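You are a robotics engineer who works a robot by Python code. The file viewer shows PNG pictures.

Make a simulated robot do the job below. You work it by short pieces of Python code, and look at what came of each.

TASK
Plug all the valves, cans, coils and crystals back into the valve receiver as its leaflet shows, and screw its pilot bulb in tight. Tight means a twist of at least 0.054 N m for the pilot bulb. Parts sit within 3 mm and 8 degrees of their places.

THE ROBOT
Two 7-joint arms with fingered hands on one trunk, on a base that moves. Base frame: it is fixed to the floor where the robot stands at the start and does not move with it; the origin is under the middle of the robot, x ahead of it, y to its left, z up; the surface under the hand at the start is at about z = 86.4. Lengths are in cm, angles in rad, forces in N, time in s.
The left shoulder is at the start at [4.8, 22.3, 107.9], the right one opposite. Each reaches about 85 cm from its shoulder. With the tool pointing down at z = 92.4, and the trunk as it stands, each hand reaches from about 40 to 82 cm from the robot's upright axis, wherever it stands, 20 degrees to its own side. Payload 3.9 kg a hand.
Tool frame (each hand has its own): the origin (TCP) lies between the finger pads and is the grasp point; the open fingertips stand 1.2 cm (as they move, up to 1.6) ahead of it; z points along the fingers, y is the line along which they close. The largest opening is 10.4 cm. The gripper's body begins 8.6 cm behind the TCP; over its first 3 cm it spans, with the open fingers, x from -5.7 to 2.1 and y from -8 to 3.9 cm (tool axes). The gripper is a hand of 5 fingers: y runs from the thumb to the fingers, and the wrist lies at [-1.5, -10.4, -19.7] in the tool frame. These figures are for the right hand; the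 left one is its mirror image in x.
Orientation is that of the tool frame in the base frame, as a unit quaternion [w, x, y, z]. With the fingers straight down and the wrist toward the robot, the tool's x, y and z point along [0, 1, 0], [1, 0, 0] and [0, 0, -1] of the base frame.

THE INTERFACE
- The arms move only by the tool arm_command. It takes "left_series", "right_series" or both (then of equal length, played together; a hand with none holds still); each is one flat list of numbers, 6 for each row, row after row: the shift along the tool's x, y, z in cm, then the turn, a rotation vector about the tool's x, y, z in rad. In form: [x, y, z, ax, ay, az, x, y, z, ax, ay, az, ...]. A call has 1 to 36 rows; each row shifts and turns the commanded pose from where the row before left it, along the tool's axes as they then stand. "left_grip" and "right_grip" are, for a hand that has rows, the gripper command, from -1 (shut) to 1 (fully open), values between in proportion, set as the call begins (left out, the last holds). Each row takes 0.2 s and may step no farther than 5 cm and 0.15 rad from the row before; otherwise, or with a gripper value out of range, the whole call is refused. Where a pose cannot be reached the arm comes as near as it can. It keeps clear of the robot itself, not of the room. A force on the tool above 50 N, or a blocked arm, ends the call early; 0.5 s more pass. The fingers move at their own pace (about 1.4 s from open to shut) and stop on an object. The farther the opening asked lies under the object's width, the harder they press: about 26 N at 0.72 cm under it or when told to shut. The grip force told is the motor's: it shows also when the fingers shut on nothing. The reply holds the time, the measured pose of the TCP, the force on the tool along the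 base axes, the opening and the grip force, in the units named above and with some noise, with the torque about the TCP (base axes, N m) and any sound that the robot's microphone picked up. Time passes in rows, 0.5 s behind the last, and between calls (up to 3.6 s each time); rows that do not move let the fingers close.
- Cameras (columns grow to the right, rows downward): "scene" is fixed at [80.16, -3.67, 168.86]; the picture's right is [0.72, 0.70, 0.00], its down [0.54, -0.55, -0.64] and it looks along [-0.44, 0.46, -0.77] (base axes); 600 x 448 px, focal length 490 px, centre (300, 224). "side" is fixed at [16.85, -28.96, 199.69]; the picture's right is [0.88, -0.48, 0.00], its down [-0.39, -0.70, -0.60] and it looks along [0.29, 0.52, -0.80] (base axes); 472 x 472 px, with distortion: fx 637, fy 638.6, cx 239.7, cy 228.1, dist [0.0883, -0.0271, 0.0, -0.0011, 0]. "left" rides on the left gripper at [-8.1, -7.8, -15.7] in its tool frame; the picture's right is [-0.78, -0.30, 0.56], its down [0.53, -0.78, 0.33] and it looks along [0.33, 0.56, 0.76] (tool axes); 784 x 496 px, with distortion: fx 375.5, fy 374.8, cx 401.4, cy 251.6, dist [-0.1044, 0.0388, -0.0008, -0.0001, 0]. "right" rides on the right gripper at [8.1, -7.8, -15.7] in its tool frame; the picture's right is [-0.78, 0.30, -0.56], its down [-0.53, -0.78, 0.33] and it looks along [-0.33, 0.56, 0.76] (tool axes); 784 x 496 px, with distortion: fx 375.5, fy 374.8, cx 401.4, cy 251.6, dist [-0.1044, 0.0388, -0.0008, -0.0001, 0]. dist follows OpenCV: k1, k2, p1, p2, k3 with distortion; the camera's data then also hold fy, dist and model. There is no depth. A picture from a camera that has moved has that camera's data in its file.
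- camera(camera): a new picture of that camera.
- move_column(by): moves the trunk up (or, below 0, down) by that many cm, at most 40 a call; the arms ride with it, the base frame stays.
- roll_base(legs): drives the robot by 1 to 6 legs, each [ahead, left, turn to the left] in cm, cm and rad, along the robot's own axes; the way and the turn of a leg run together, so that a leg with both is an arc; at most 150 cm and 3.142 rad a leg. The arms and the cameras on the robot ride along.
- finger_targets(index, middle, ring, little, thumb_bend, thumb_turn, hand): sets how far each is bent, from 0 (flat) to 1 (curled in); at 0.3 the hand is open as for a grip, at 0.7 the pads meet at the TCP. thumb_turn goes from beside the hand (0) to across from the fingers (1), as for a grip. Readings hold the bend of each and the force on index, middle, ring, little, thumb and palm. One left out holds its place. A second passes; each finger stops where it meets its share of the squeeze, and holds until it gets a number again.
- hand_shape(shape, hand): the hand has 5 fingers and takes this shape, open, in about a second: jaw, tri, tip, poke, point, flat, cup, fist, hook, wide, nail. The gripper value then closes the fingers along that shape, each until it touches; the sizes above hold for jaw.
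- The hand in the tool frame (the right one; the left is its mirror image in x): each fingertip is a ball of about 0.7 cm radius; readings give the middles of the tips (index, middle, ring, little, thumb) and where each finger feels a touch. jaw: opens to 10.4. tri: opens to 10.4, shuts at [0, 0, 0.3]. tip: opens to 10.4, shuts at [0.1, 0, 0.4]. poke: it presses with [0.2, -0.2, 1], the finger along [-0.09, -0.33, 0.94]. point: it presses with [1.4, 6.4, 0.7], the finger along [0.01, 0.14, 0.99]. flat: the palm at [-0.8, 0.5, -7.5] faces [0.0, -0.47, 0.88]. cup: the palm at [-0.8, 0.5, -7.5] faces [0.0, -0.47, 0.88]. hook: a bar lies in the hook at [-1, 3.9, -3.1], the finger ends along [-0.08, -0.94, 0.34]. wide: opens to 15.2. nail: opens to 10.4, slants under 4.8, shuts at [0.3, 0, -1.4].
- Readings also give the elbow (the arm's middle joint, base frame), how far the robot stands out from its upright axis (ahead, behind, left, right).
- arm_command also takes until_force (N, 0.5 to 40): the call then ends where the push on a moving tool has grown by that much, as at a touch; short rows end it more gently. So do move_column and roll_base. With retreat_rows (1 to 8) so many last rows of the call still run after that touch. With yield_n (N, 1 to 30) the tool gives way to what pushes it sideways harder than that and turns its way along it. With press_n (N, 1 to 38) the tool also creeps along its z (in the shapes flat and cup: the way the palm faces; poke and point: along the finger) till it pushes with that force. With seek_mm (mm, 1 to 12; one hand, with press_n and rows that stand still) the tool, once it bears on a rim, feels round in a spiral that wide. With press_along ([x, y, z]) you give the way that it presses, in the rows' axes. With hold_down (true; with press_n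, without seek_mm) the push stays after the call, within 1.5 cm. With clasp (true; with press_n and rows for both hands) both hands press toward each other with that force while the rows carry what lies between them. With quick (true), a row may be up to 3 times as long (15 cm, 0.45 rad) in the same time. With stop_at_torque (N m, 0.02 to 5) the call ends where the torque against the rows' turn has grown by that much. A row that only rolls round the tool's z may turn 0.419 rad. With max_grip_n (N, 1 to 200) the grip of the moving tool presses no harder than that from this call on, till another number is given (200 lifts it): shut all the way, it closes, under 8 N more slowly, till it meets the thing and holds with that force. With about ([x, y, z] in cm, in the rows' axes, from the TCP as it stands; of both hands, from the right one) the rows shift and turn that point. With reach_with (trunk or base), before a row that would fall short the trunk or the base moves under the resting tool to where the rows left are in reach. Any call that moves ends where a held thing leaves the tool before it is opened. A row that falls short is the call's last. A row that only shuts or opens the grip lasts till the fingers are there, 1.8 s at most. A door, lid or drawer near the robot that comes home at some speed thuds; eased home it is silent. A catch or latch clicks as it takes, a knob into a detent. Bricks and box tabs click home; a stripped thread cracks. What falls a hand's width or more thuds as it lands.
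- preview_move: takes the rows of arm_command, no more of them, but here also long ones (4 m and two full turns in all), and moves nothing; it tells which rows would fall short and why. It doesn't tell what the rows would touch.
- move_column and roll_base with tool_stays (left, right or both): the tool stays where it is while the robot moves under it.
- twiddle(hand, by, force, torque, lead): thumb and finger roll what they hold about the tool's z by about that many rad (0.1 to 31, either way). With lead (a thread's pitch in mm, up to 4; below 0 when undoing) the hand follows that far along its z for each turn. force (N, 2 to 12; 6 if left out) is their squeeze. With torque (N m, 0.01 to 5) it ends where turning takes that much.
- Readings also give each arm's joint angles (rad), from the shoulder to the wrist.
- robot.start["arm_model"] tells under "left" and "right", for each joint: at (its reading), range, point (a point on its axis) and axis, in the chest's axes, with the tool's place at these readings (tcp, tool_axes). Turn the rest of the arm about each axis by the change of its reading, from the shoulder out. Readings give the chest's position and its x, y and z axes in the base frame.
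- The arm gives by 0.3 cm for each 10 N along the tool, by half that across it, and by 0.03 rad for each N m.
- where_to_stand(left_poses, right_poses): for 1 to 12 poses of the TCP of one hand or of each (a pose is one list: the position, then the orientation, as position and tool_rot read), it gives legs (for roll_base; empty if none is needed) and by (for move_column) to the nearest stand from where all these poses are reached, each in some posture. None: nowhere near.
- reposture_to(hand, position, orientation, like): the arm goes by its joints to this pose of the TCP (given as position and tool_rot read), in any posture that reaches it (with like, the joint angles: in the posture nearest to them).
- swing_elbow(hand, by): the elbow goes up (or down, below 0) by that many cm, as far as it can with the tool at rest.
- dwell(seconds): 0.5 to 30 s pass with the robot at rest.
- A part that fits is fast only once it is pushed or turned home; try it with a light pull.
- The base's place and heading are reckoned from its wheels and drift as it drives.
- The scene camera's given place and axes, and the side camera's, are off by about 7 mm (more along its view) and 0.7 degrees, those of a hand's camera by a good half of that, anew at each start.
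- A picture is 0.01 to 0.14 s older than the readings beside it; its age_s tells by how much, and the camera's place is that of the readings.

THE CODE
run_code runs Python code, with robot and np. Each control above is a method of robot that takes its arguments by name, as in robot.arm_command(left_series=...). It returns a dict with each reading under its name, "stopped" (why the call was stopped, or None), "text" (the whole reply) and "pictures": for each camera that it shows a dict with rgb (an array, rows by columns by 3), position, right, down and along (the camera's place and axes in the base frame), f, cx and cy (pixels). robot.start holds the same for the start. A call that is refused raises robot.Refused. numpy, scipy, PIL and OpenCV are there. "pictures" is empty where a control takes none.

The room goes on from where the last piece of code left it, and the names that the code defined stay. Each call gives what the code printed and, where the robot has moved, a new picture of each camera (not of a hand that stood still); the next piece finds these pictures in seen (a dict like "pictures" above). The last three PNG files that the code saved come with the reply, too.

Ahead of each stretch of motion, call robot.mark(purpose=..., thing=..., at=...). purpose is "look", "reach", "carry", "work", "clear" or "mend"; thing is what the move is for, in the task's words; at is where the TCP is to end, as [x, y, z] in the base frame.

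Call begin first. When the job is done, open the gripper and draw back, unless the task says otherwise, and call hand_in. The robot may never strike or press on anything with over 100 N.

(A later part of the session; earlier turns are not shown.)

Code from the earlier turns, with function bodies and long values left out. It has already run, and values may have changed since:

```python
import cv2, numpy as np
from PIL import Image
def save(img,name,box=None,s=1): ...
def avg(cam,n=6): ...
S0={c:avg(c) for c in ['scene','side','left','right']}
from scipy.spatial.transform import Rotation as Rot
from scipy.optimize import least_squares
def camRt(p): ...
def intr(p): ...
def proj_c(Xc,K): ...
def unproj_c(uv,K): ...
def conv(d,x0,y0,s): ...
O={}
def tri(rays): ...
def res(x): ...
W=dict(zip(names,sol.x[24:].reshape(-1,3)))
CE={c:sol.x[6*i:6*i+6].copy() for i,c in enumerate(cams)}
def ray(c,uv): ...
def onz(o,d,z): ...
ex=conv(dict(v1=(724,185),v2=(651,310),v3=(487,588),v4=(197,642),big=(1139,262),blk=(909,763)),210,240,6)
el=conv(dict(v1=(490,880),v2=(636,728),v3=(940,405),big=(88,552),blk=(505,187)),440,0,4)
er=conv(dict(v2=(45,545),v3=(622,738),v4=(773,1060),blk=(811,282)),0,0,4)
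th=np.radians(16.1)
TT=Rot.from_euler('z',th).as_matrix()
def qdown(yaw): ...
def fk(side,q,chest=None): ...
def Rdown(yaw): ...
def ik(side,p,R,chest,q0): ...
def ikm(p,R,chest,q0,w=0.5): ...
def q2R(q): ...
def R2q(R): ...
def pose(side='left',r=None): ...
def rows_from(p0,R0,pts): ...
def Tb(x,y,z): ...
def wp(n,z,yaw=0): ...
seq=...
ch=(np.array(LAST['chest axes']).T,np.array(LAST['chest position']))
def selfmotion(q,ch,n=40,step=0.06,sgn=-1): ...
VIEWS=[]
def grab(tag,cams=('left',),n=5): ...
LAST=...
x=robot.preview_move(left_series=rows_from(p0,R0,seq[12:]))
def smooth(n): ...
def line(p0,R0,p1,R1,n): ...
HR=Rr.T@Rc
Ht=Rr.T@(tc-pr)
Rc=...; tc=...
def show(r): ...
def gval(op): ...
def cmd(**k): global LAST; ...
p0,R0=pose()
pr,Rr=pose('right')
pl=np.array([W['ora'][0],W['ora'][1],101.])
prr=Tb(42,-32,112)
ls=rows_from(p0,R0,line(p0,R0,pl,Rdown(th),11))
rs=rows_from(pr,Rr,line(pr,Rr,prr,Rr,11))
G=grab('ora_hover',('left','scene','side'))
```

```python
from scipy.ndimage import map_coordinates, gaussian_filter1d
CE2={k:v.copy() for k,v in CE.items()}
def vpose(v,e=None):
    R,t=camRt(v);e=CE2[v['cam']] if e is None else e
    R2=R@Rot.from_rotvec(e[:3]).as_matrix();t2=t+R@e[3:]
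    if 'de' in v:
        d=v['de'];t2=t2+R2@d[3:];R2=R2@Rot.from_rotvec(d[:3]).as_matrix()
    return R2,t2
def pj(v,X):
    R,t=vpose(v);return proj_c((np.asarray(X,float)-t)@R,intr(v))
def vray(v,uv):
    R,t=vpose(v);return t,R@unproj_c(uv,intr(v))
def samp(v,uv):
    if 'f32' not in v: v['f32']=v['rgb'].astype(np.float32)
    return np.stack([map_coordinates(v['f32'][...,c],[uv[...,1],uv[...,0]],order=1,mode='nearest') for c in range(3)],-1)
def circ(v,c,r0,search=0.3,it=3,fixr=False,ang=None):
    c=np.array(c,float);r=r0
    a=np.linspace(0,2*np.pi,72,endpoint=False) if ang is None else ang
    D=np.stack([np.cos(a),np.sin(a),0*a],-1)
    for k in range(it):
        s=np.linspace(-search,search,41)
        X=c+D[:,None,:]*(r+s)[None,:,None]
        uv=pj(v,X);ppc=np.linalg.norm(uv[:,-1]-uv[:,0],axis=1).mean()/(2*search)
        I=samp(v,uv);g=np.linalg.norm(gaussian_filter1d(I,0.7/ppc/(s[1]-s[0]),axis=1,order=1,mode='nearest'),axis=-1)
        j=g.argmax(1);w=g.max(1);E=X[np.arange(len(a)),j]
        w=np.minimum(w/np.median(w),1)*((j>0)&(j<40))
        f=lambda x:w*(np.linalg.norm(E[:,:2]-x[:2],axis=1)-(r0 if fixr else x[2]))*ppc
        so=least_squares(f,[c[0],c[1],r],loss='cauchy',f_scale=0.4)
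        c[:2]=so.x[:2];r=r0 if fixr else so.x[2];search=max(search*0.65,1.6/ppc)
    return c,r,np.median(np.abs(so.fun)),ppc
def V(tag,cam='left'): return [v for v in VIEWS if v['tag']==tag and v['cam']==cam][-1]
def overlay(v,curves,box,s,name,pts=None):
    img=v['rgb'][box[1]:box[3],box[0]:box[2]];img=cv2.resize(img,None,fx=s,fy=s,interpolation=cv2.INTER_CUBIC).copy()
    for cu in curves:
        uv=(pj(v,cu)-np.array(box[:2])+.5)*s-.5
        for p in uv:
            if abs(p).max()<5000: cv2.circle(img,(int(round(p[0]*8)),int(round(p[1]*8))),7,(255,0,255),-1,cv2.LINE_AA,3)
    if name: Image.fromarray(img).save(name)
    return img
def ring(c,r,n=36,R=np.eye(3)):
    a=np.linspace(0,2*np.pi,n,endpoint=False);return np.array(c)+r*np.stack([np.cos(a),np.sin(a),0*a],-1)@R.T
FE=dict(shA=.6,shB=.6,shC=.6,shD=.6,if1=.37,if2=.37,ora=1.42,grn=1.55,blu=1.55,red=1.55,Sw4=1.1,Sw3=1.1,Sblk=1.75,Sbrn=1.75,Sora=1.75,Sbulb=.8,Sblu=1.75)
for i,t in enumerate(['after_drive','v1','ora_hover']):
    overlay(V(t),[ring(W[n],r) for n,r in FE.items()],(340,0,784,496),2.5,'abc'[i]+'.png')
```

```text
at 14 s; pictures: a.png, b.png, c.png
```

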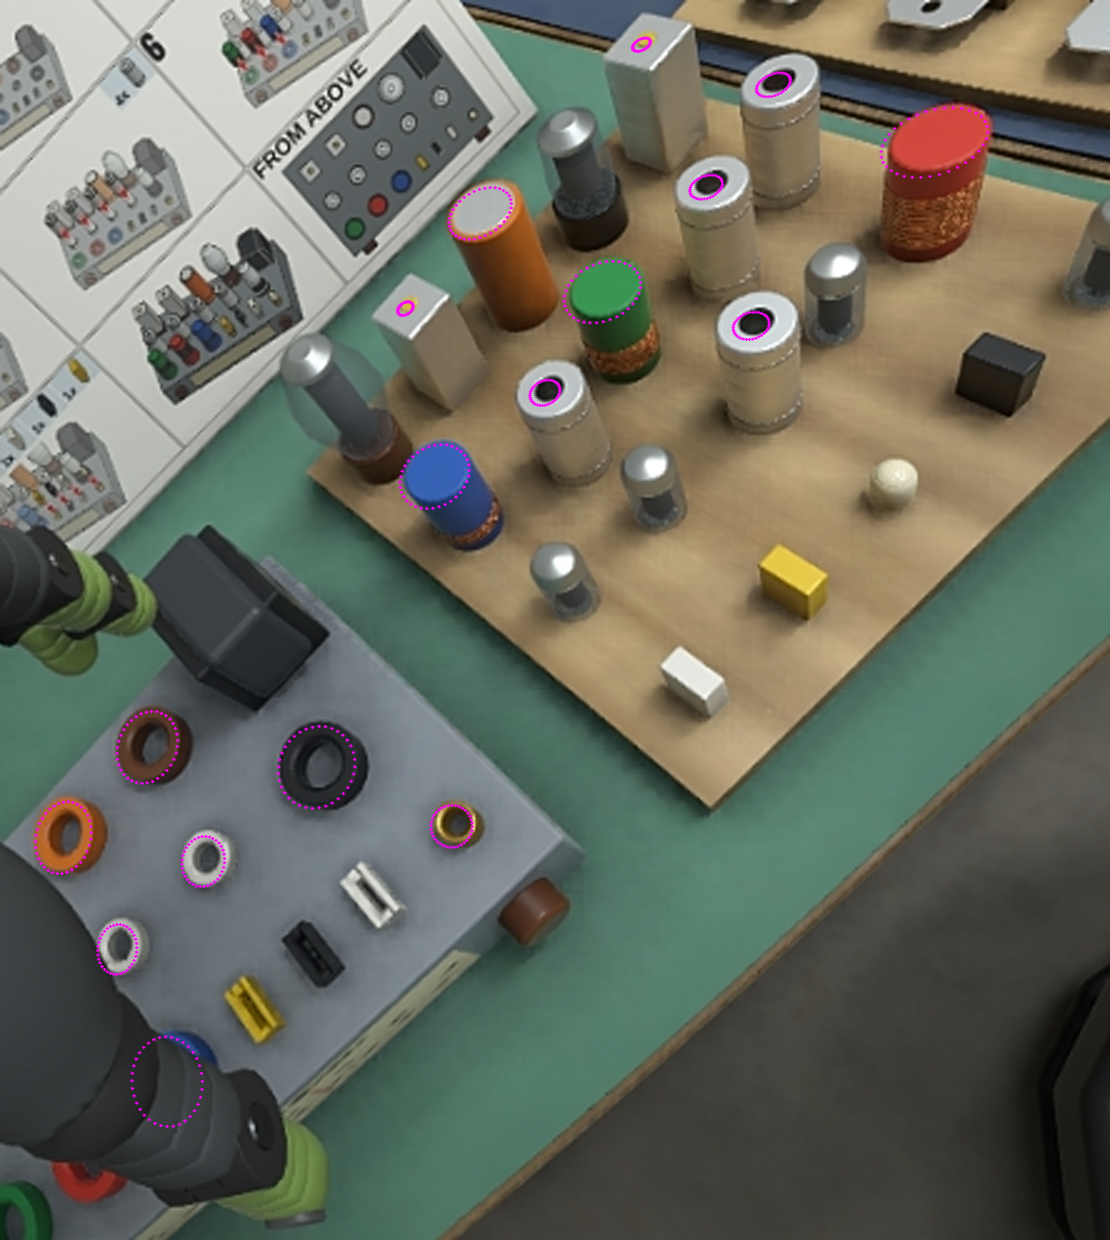

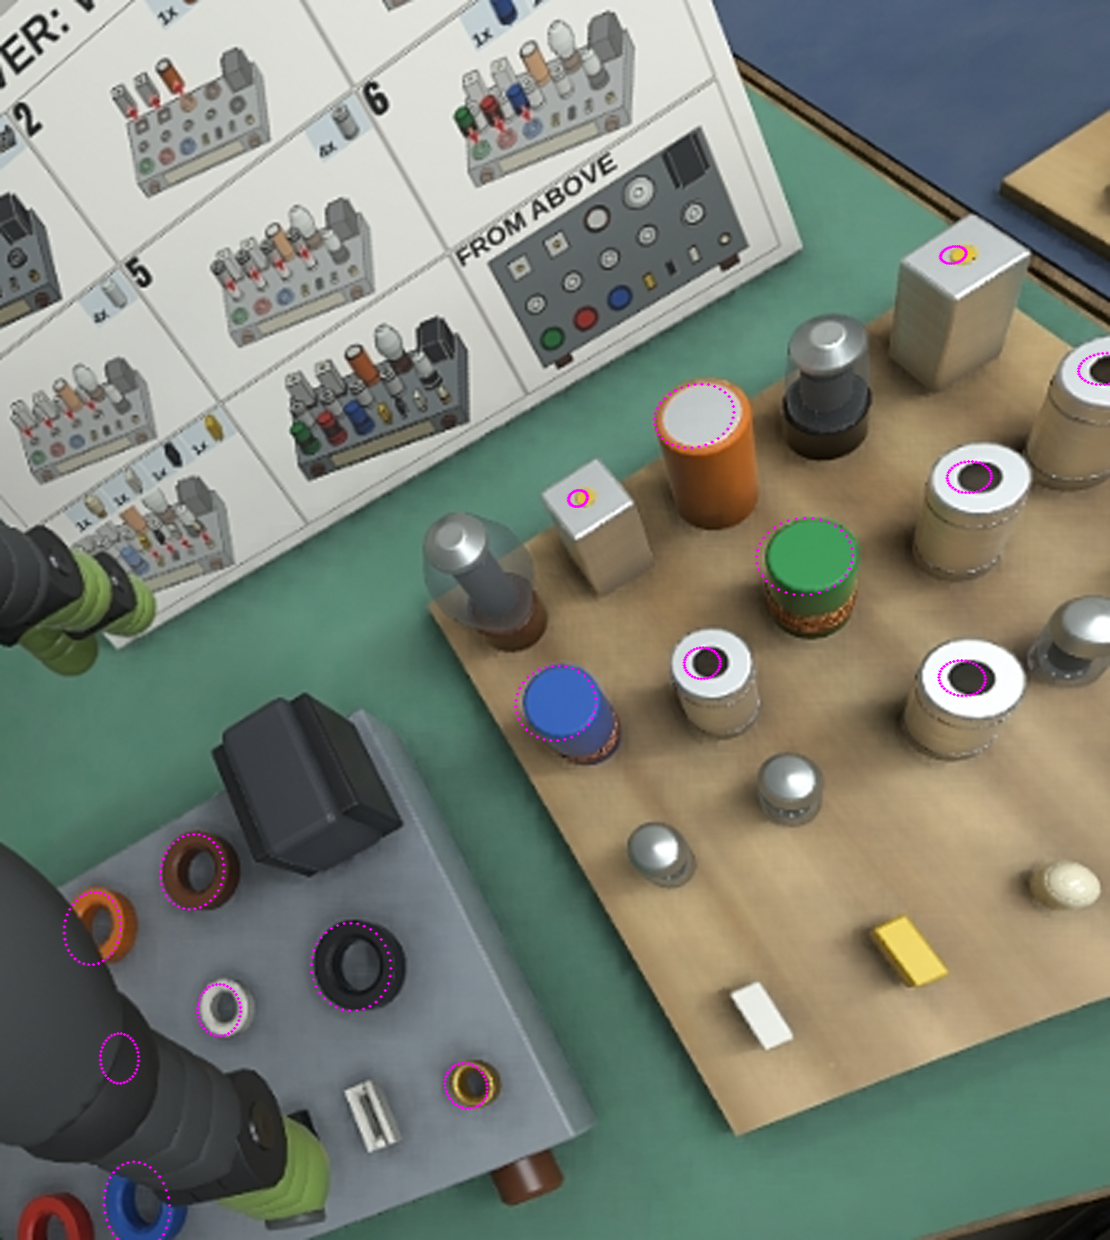

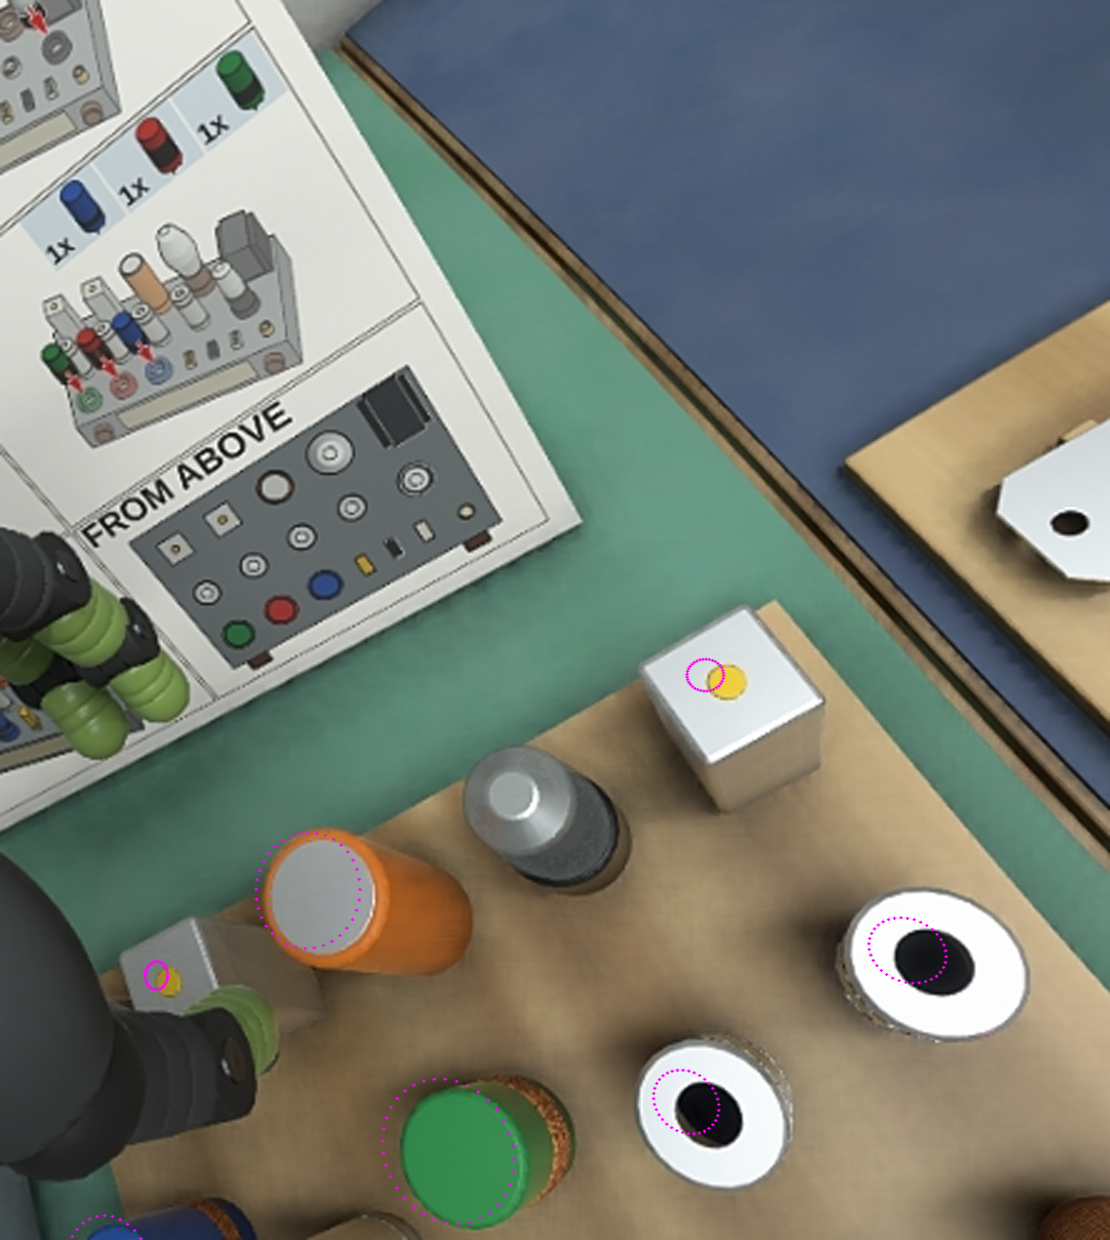

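```python
FE=dict(shA=.58,shB=.58,shC=.58,shD=.58,if1=.38,if2=.38,ora=1.4,grn=1.45,blu=1.45,red=1.45)
def refine(v,n,uv=None,search=0.25,r=None):
    c=W[n] if uv is None else onz(*vray(v,np.array(uv,float)),W[n][2])
    c,r,e,ppc=circ(v,c,FE[n] if r is None else r,search)
    v.setdefault('obs',{})[n]=(pj(v,c),0.25 if n not in('grn','blu','red') else 0.5)
    return c,r,e
vh=V('ora_hover');va=V('after_drive');v1=V('v1')
for n,uv in conv(dict(if1=(166,980),if2=(727,681),ora=(321,896),grn=(463,1156),shC=(709,1113),shD=(934,961)),340,0,2.5).items(): print('h',n,*refine(vh,n,uv))
for n,uv in conv(dict(if1=(583,497),if2=(962,255),ora=(705,415),grn=(811,556),shC=(979,477),shA=(709,662),shB=(971,678),blu=(562,702)),340,0,2.5).items(): print('1',n,*refine(v1,n,uv))
for n in FE: print('a',n,*refine(va,n))
vsc=V('v1','scene');vsd=V('v1','side');vr=V('after_drive','right')
for n in FE: print('sc',n,*refine(vsc,n,search=0.3))
for n in ['shA','shB','shC','shD','if1','if2','ora','grn','blu']: print('sd',n,*refine(vsd,n,search=0.3))
for n in ['shA','shB','shC','shD','if1','if2','ora','grn','red']: print('r',n,*refine(vr,n,search=0.35))
```

```text
h if1 [61.17 35.74 94.04] 0.37881062440553315 0.07757965718069798
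h if2 [65.51 20.72 94.01] 0.40843647227725494 0.10070068146380165
h ora [62.61 30.72 94.62] 1.3910571896010429 0.08509489780261079
h grn [56.45 28.98 92.68] 1.4739755475820246 0.26671479637556816
h shC [57.05 23.51 93.51] 0.6038116245730547 0.012952252316891871
h shD [59.34 18.93 93.55] 0.6011289209386881 0.1014963856657177
1 if1 [61.31 35.87 94.04] 0.4052098328393447 0.08552530737045677
1 if2 [65.62 20.85 94.01] 0.4128458130264934 0.08656156595245648
1 ora [62.74 30.83 94.62] 1.400226787893694 0.08483005746783415
1 grn [56.64 29.08 92.68] 1.4759379593175204 0.15301165004094971
1 shC [57.19 23.6  93.51] 0.5969962256091557 0.07196427922323281
1 shA [53.34 33.54 93.56] 0.5959221335968653 0.07389504464551018
1 shB [50.54 26.39 93.52] 0.5980846146401358 0.0710223942258828
1 blu [53.78 39.08 92.63] 1.4721582493734358 0.15362559263709677
a shA [53.43 33.58 93.56] 0.587417263584398 0.08501154420797986
a shB [50.63 26.4  93.52] 0.5917412369188793 0.0766530162962514
a shC [57.35 23.59 93.51] 0.589349719707075 0.07605945666868617
a shD [59.63 19.02 93.55] 0.5784827605338495 0.0756591591468699
a if1 [61.45 35.95 94.04] 0.38766854354498653 0.053937941917332206
a if2 [65.83 20.84 94.01] 0.4024709342698791 0.08968013505504835
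a ora [62.98 30.87 94.62] 1.4587558581774596 0.15492930784135098
a grn [56.75 29.09 92.68] 1.4930524921325732 0.11951922864154019
a blu [53.87 39.14 92.63] 1.4904393588184868 0.1270696258890034
a red [53.46 17.22 92.64] 1.4779632100117535 0.17324387277122763
sc shA [53.42 33.76 93.56] 0.5540517375102111 0.07485674161145289
sc shB [50.64 26.61 93.52] 0.5715511137197906 0.07541686495569902
sc shC [57.31 23.86 93.51] 0.5816414205835926 0.07695467778352108
sc shD [59.64 19.26 93.55] 0.5845343856141006 0.07778879661359642
sc if1 [61.37 36.15 94.04] 0.35072993545131526 0.07688735850229443
sc if2 [65.84 21.11 94.01] 0.37606712964356576 0.08043836313759439
sc ora [62.87 31.13 94.62] 1.4523943118927445 0.1999056903708239
sc grn [56.66 29.29 92.68] 1.457440814685249 0.0900285115429259
sc blu [53.67 39.35 92.63] 1.4505975457040436 0.09317146193935213
sc red [53.43 17.49 92.64] 1.4813605460616115 0.09433462042719251
sd shA [53.38 33.76 93.56] 0.5318872584765488 0.07319924342390877
sd shB [50.62 26.62 93.52] 0.5486952251387673 0.0063707377336275975
sd shC [57.29 23.84 93.51] 0.5536003168867717 0.07460373836400075
sd shD [59.61 19.24 93.55] 0.5445155335149742 0.07189492109561928
sd if1 [61.38 36.09 94.04] 0.3561365548858828 0.07495066180660633
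sd if2 [65.78 21.08 94.01] 0.38586381935200076 0.07138725090668192
sd ora [62.75 31.04 94.62] 1.5087186335447917 0.11960404655624912
sd grn [56.68 29.26 92.68] 1.4755103326851908 0.10890477225530702
sd blu [53.76 39.32 92.63] 1.47440112917033 0.10645466004760379
r shA [53.17 33.6  93.56] 0.558696306642419 0.12386783697426201
r shB [50.41 26.45 93.52] 0.5656169902908916 0.1035112751280102
r shC [57.08 23.7  93.51] 0.5486166206973804 0.08665688548181724
r shD [59.36 19.1  93.55] 0.5376829464725449 0.09990107024959122
r if1 [61.12 35.89 94.04] 0.36658189544153963 0.0734639896006812
r if2 [65.52 20.91 94.01] 0.34036568618925944 0.046491760217749485
r ora [62.65 30.89 94.62] 1.4655232104486613 0.22508246633446202
r grn [56.45 29.12 92.68] 1.4902143770773968 0.10458857636466284
r red [53.22 17.32 92.64] 1.4814271004370423 0.08135011784653551
at 14 s; pictures: none, as the robot has not moved
```

```python
def addobs(v,d,sig=0.5):
    for k,uv in d.items(): v.setdefault('obs',{})[k]=(np.array(uv,float),sig)
addobs(v1,conv(dict(Sbrn=(346,391),Sblk=(661,579),Sw4=(400,664),Sbulb=(897,817),Sxw=(688,884),cNR=(1098,920),cFR=(672,68)),350,270,5))
addobs(v1,conv(dict(bNL=(494,1305),bFL=(76,592),xw=(526,1143),xy=(728,1056)),490,70,3.4))
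addobs(va,conv(dict(Sbrn=(149,746),Sora=(65,835),Sblk=(318,765),Sw4=(205,858),Sw3=(119,946),Sbulb=(454,824),bNL=(710,807),bFL=(308,471)),340,0,2.5),0.6)
addobs(vh,conv(dict(bFR=(774,601)),340,0,2.5),0.6)
addobs(vsc,{k:u for k,u in O['scene'].items() if k not in FE},0.4)
addobs(vsd,{k:u for k,u in O['side'].items() if k not in FE},0.4)
vl0=dict(S0['left']);vl0.update(cam='left',tag='start',free=True);addobs(vl0,O['left'],0.5);VIEWS.append(vl0)
TIPOBS=[]
def toolR(v): return q2R(v['last']['left_tool_rot']),np.array(v['last']['left_position'])
# nominal camera in the tool frame, from the readings
Hs=[(toolR(v)[0].T@camRt(v)[0],toolR(v)[0].T@(camRt(v)[1]-toolR(v)[1])) for v in (va,v1,vh)]
for h in Hs: print(h[1],Rot.from_matrix(h[0]).as_rotvec()*57.3)
HR=Rot.from_matrix([h[0] for h in Hs]).mean().as_matrix();Ht=np.mean([h[1] for h in Hs],0)
def pjt(X,e=None):
    e=CE2['left'] if e is None else e
    return proj_c((np.asarray(X,float)-(Ht+HR@e[3:]))@(HR@Rot.from_rotvec(e[:3]).as_matrix()),intr(vh))
def BA(verbose=True):
    global CE2
    vs=[v for v in VIEWS if 'obs' in v];cs=['left','right','scene','side']
    nm=sorted({n for v in vs for n in v['obs'] if sum(n in u['obs'] for u in vs)>=2});ix={n:i for i,n in enumerate(nm)}
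    mv=[v for v in vs if v['cam']=='left']
    pre=[(v,camRt(v),intr(v),np.array([ix[n] for n in v['obs'] if n in ix]),np.array([v['obs'][n][0] for n in v['obs'] if n in ix]),np.array([v['obs'][n][1] for n in v['obs'] if n in ix])) for v in vs]
    o=24+6*len(mv);mi={id(v):i for i,v in enumerate(mv)}
    def f(x,parts=False):
        X=x[o:].reshape(-1,3);out=[]
        for v,(R,t),K,I,U,S in pre:
            e=x[6*cs.index(v['cam']):][:6];R2=R@Rot.from_rotvec(e[:3]).as_matrix();t2=t+R@e[3:]
            if id(v) in mi:
                d=x[24+6*mi[id(v)]:][:6];t2=t2+R2@d[3:];R2=R2@Rot.from_rotvec(d[:3]).as_matrix()
            out.append(((proj_c((X[I]-t2)@R2,K)-U)/S[:,None]).ravel() if len(I) else np.zeros(0))
        if parts: return out
        for i,c in enumerate(cs):
            e=x[6*i:6*i+6];sr,st=dict(left=(.004,.25),right=(.006,.35),scene=(.009,.5),side=(.009,.5))[c]
            out+=[e[:3]/sr,e[3:]/st]
        for i,v in enumerate(mv):
            d=x[24+6*i:][:6];k=6 if v.get('free') else 1
            out+=[d[:3]/(.0015*k),d[3:]/(.06*k)]
        for Xt,uv,s in TIPOBS: out.append((pjt(Xt,x[:6])-uv)/s)
        return np.concatenate(out)
    x0=np.r_[np.concatenate([CE2[c] for c in cs]),np.concatenate([v.get('de',np.zeros(6)) for v in mv]),np.array([W[n] for n in nm]).ravel()]
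    so=least_squares(f,x0,loss='soft_l1',x_scale='jac',max_nfev=30)
    for i,c in enumerate(cs): CE2[c]=so.x[6*i:6*i+6].copy()
    for i,v in enumerate(mv): v['de']=so.x[24+6*i:][:6].copy()
    for n in nm: W[n]=so.x[o:].reshape(-1,3)[ix[n]].copy()
    if verbose:
        for c in cs: print(c,np.degrees(CE2[c][:3]),CE2[c][3:])
        for (v,*_),rr in zip(pre,f(so.x,True)): print(v['tag'],v['cam'],'rms %.2f'%np.sqrt(np.mean(rr**2)),*( [np.degrees(v['de'][:3]),v['de'][3:]] if 'de' in v else []))
    return nm
nm=BA()
for n in nm: print(n,W[n]@TT)
def tipview(v,name,box=(330,220,480,460),s=5):
    img=cv2.resize(v['rgb'][box[1]:box[3],box[0]:box[2]],None,fx=s,fy=s,interpolation=cv2.INTER_CUBIC).copy()
    e=CE2['left'];c=Ht+HR@e[3:]
    for i in (0,1,2,4):
        X=np.array(v['last']['left_fingertips'][i]);d=X-c;d/=np.linalg.norm(d);a=np.cross(d,[1,0,0]);a/=np.linalg.norm(a);b=np.cross(d,a)
        for p in (pjt(ring(X,.7,28,np.array([a,b,d]).T))-box[:2]+.5)*s-.5: cv2.circle(img,(int(p[0]),int(p[1])),1,(255,0,255),-1)
    Image.fromarray(img).save(name)
tipview(vh,'a.png');tipview(v1,'b.png',(330,200,490,496),4)
```

```text
[ -8.22  -7.69 -15.68] [ -38.64  -38.6  -143.59]
[ -8.24  -7.64 -15.74] [ -38.67  -38.46 -143.56]
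[ -8.25  -7.75 -15.7 ] [ -38.47  -38.48 -143.6 ]
left [-0.04  0.1   0.15] [-0.03 -0.77  0.62]
right [-0.18 -0.16  0.15] [ 0.    0.03 -0.09]
scene [ 0.05 -0.3   0.38] [-0.23 -0.12  0.51]
side [-0.11 -0.12 -0.23] [-0.3  -0.13 -0.66]
after_drive left rms 0.54 [-0.01  0.07  0.04] [ 0.05 -0.01  0.04]
after_drive right rms 0.37
v1 left rms 0.65 [-0.01 -0.02 -0.02] [-0.02  0.01 -0.06]
v1 scene rms 0.43
v1 side rms 0.48
ora_hover left rms 0.26 [ 0.01 -0.03 -0.  ] [-0.03 -0.02  0.02]
start left rms 0.47 [0.04 0.12 0.08] [ 0.12 -0.12 -0.05]
Sblk [56.99 35.12 92.44]
Sblu [51.8  48.61 92.4 ]
Sbrn [64.05 40.56 92.3 ]
Sbulb [51.18 32.73 92.42]
Sora [64.02 46.71 92.42]
Sw2 [57.87 53.41 91.97]
Sw3 [57.9  47.54 92.03]
Sw4 [57.88 41.7  92.09]
Sxb [51.58 40.54 92.12]
Sxw [51.56 37.17 92.24]
Sxy [51.61 44.   92.15]
bFL [71.97 25.72 87.21]
bFR [72.02 -1.31 87.27]
bNL [46.25 25.75 87.13]
blu [62.39 22.63 92.72]
bulb [49.47 12.31 88.79]
cFR [67.22 30.4  91.29]
cNL [48.58 62.43 91.03]
cNR [48.35 30.37 91.27]
grn [62.37 12.23 92.74]
if1 [68.8  17.44 94.03]
if2 [68.78  1.8  94.02]
ora [68.77 12.2  94.65]
red [55.92  1.8  92.76]
shA [60.49 17.43 93.59]
shB [55.81 11.34 93.58]
shC [61.42  6.82 93.59]
shD [62.34  1.79 93.59]
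xb [49.5   7.08 90.25]
xw [49.49 22.71 90.04]
xy [49.51 17.48 90.23]
at 14 s; pictures: a.png, b.png
```

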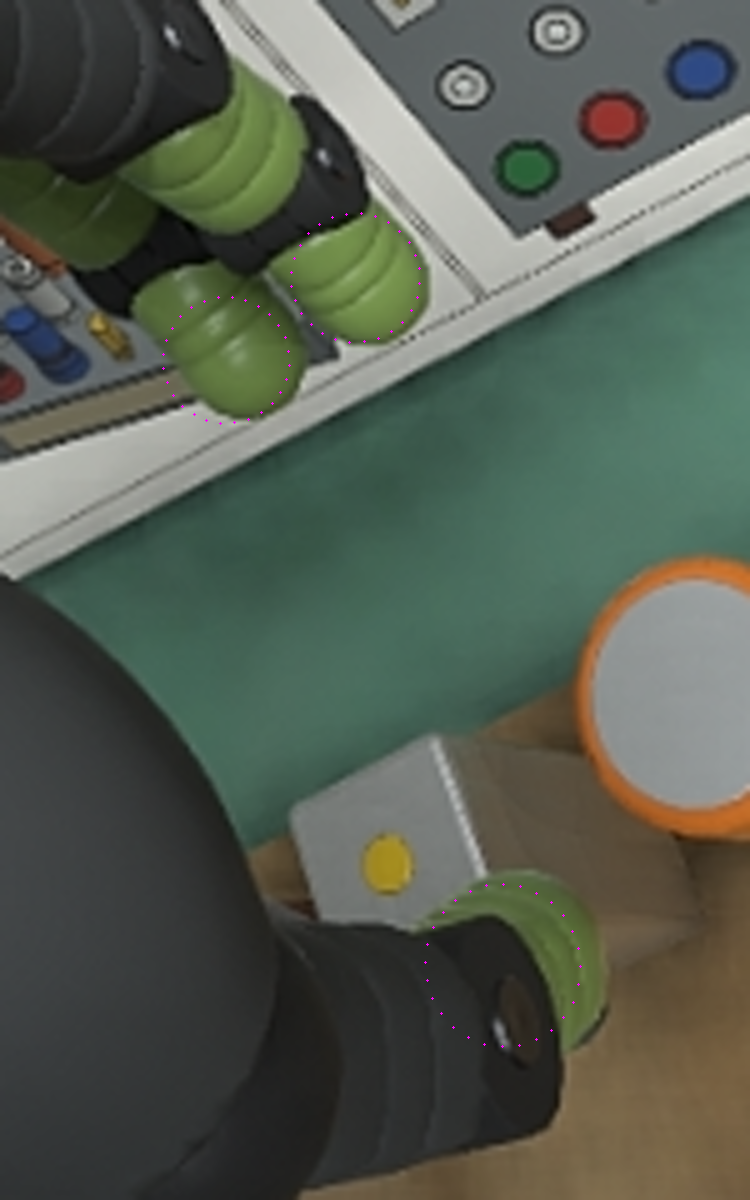

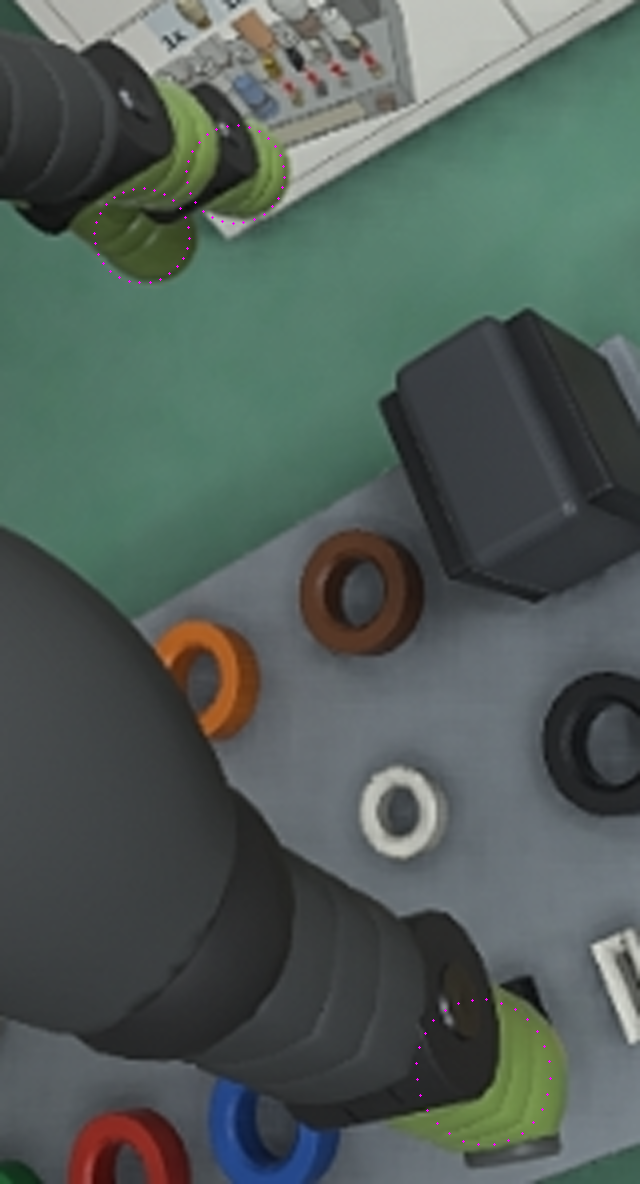

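```python
for n,z in dict(Sgrn=92.4,Sred=92.4,Sw1=92.0,Sq1=91.9,Sq2=91.9,cFL=91.2).items(): W[n]=onz(*vray(vsc,O['scene'][n]),z)
W['bNR']=onz(*vray(vsc,O['scene']['bNR']),87.2)
e1=conv(dict(v1=(380,915),v2=(566,822),big=(103,493),blk=(616,215)),490,70,3.4)
for n in ex:
    rs=[vray(vsc,ex[n])]+([vray(vl0,el[n])] if n in el else [])+([vray(v1,e1[n])] if n in e1 else [])+([vray(vr,er[n]+np.array([-2.3,-0.3]))] if n in er and n in('v3','v4') else [])
    if n=='blk': rs.append(vray(vh,conv(dict(a=(513,795)),340,0,2.5)['a']))
    W[n]=tri(rs)
for n in ['Sgrn','Sred','Sw1','Sq1','Sq2','cFL','bNR']+list(ex): print(n,W[n]@TT)
def at(n,z): return np.array([W[n][0],W[n][1],z])
def sq(c,a,b=None,yaw=0,R=None,m=8):
    b=b or a;P=np.array([[a,b,0],[-a,b,0],[-a,-b,0],[a,-b,0],[a,b,0]])
    P=np.concatenate([np.linspace(P[i],P[i+1],m,endpoint=False) for i in range(4)])
    return np.array(c)+P@(Rot.from_euler('z',th+yaw).as_matrix() if R is None else R).T
cu=[ring(W['ora'],1.7),ring(at('ora',87.2),1.7),sq(W['if1'],1.4),sq(at('if1',87.2),1.4),sq(W['if2'],1.4),sq(at('if2',87.2),1.4)]
for n in ['grn','blu','red']: cu+=[ring(W[n],1.5),ring(at(n,87.2),1.5)]
for n in ['shA','shB','shC','shD']: cu+=[ring(W[n],1.5),ring(at(n,87.2),1.5)]
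for n in ['v1','v2','v3','v4']: cu+=[ring(at(n,87.2),1.0,20),ring(at(n,91.2),1.0,20)]
for n in ['big','blk']: cu+=[ring(at(n,87.2),1.6),ring(W[n],.5,12)]
for n in ['xw','xy','xb']: cu+=[sq(W[n],1.0,.5,m=5),sq(at(n,87.2),1.0,.5,m=5)]
cu+=[ring(at('bulb',87.2),.5,12)]
overlay(va,cu,(445,0,784,300),4,'a.png');overlay(vr,cu,(0,0,280,300),4.4,'b.png');overlay(vh,cu,(380,230,784,496),3.4,'c.png')
```

```text
Sgrn [51.78 59.3  92.4 ]
Sred [51.8  53.95 92.4 ]
Sw1 [57.97 59.12 92.  ]
Sq1 [64.04 58.79 91.9 ]
Sq2 [63.99 53.02 91.9 ]
cFL [67.22 62.25 91.2 ]
bNR [46.23 -1.28 87.2 ]
v1 [55.88 22.61 92.22]
v2 [55.85 17.48 92.18]
v3 [55.84  7.06 92.17]
v4 [49.42  1.87 92.15]
big [68.84 22.6  97.18]
blk [68.75  6.95 94.53]
at 14 s; pictures: a.png, b.png, c.png
```

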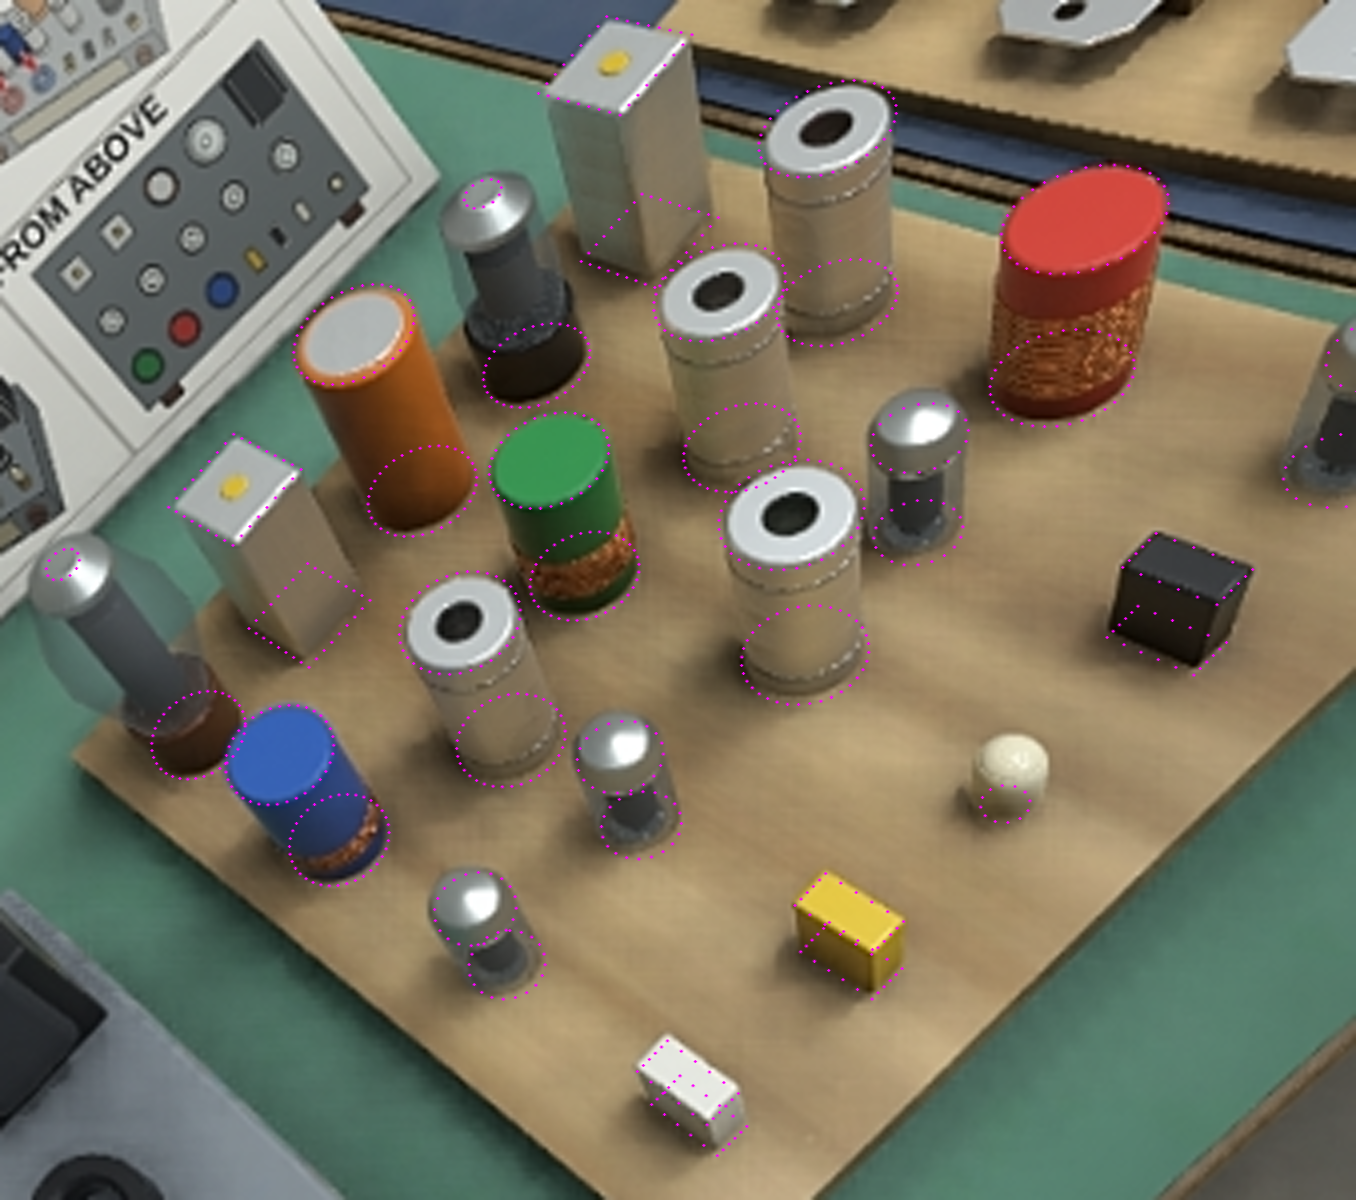

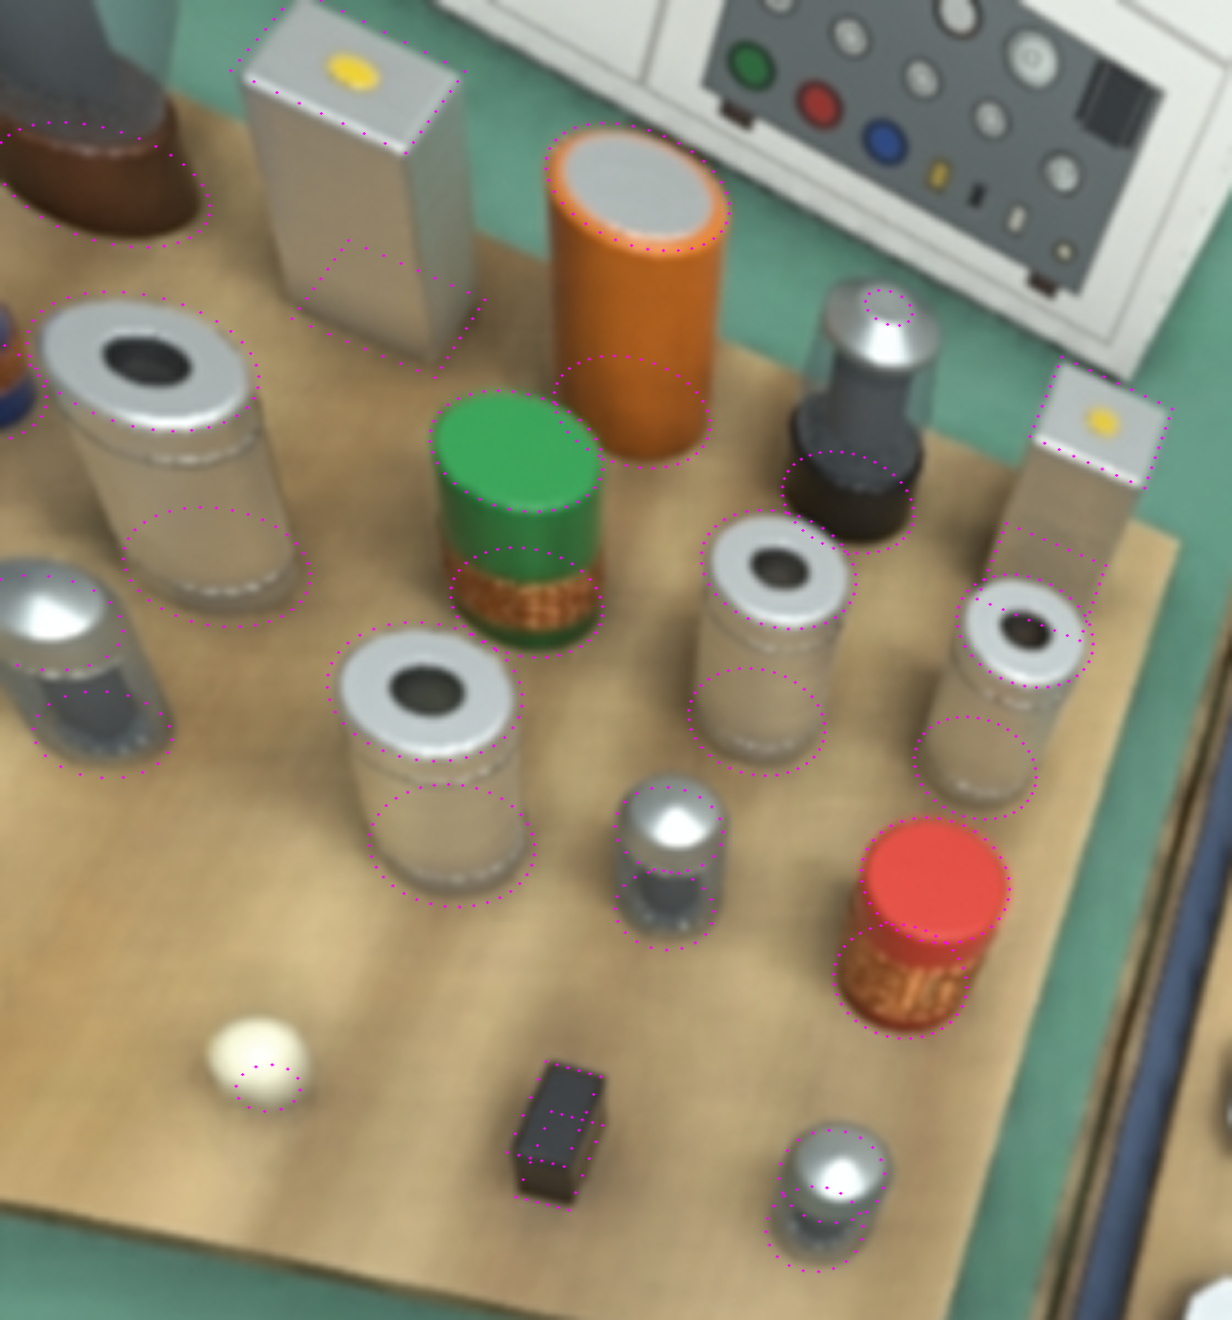

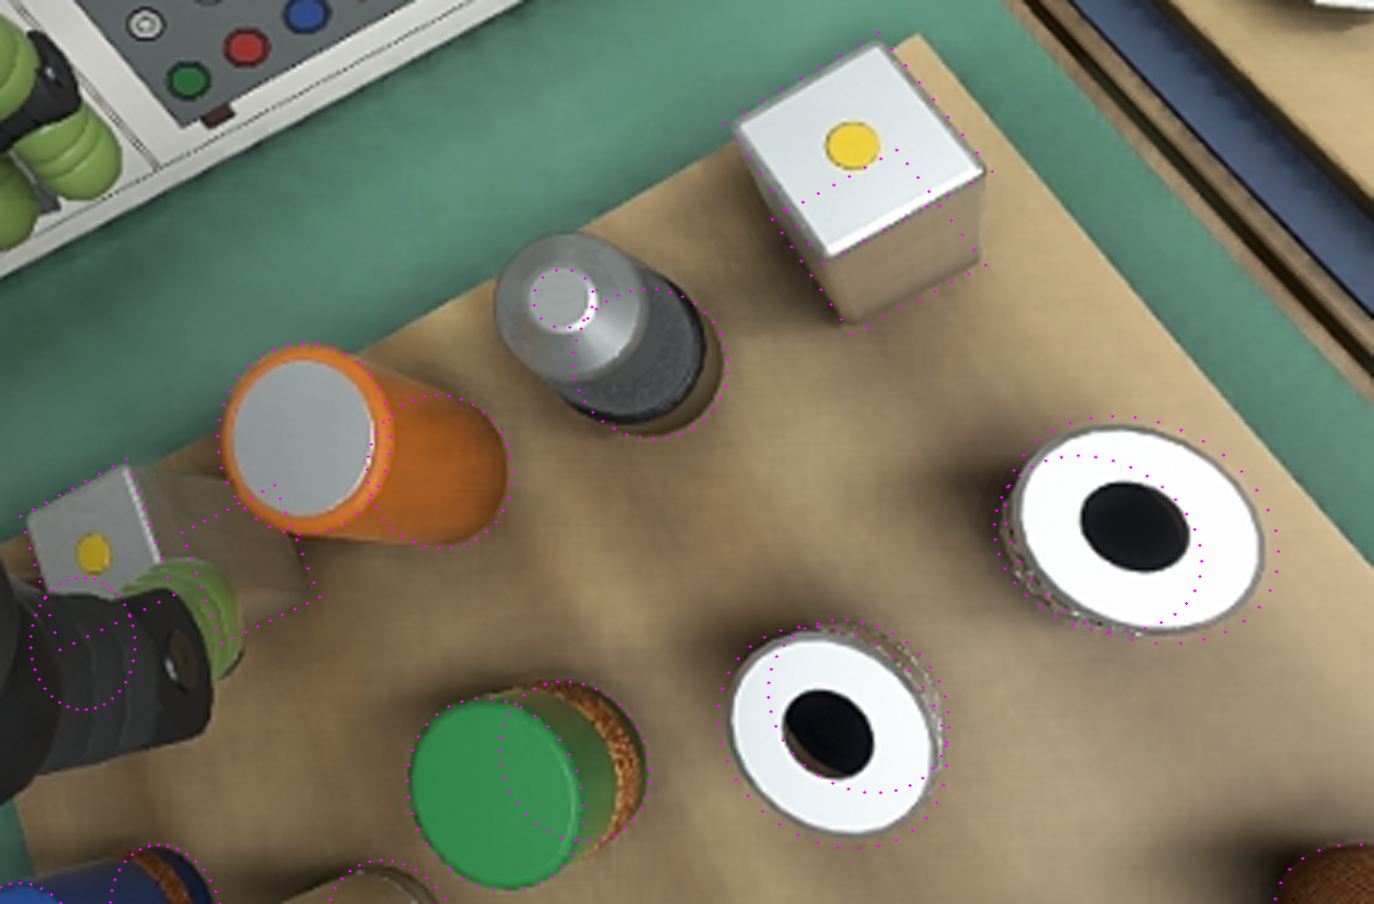

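```python
def grid(v,box,s,name,step=10):
    img=cv2.resize(v['rgb'][box[1]:box[3],box[0]:box[2]],None,fx=s,fy=s,interpolation=cv2.INTER_CUBIC)
    img=np.clip((img/255.)**0.6*255,0,255).astype(np.uint8)
    Image.fromarray(img).save(name)
grid(v1,(220,180,490,496),4,'a.png');grid(vsd,(130,90,230,195),11,'b.png');grid(vsc,(305,65,420,190),9,'c.png')
```

```text
at 14 s; pictures: a.png, b.png, c.png
```

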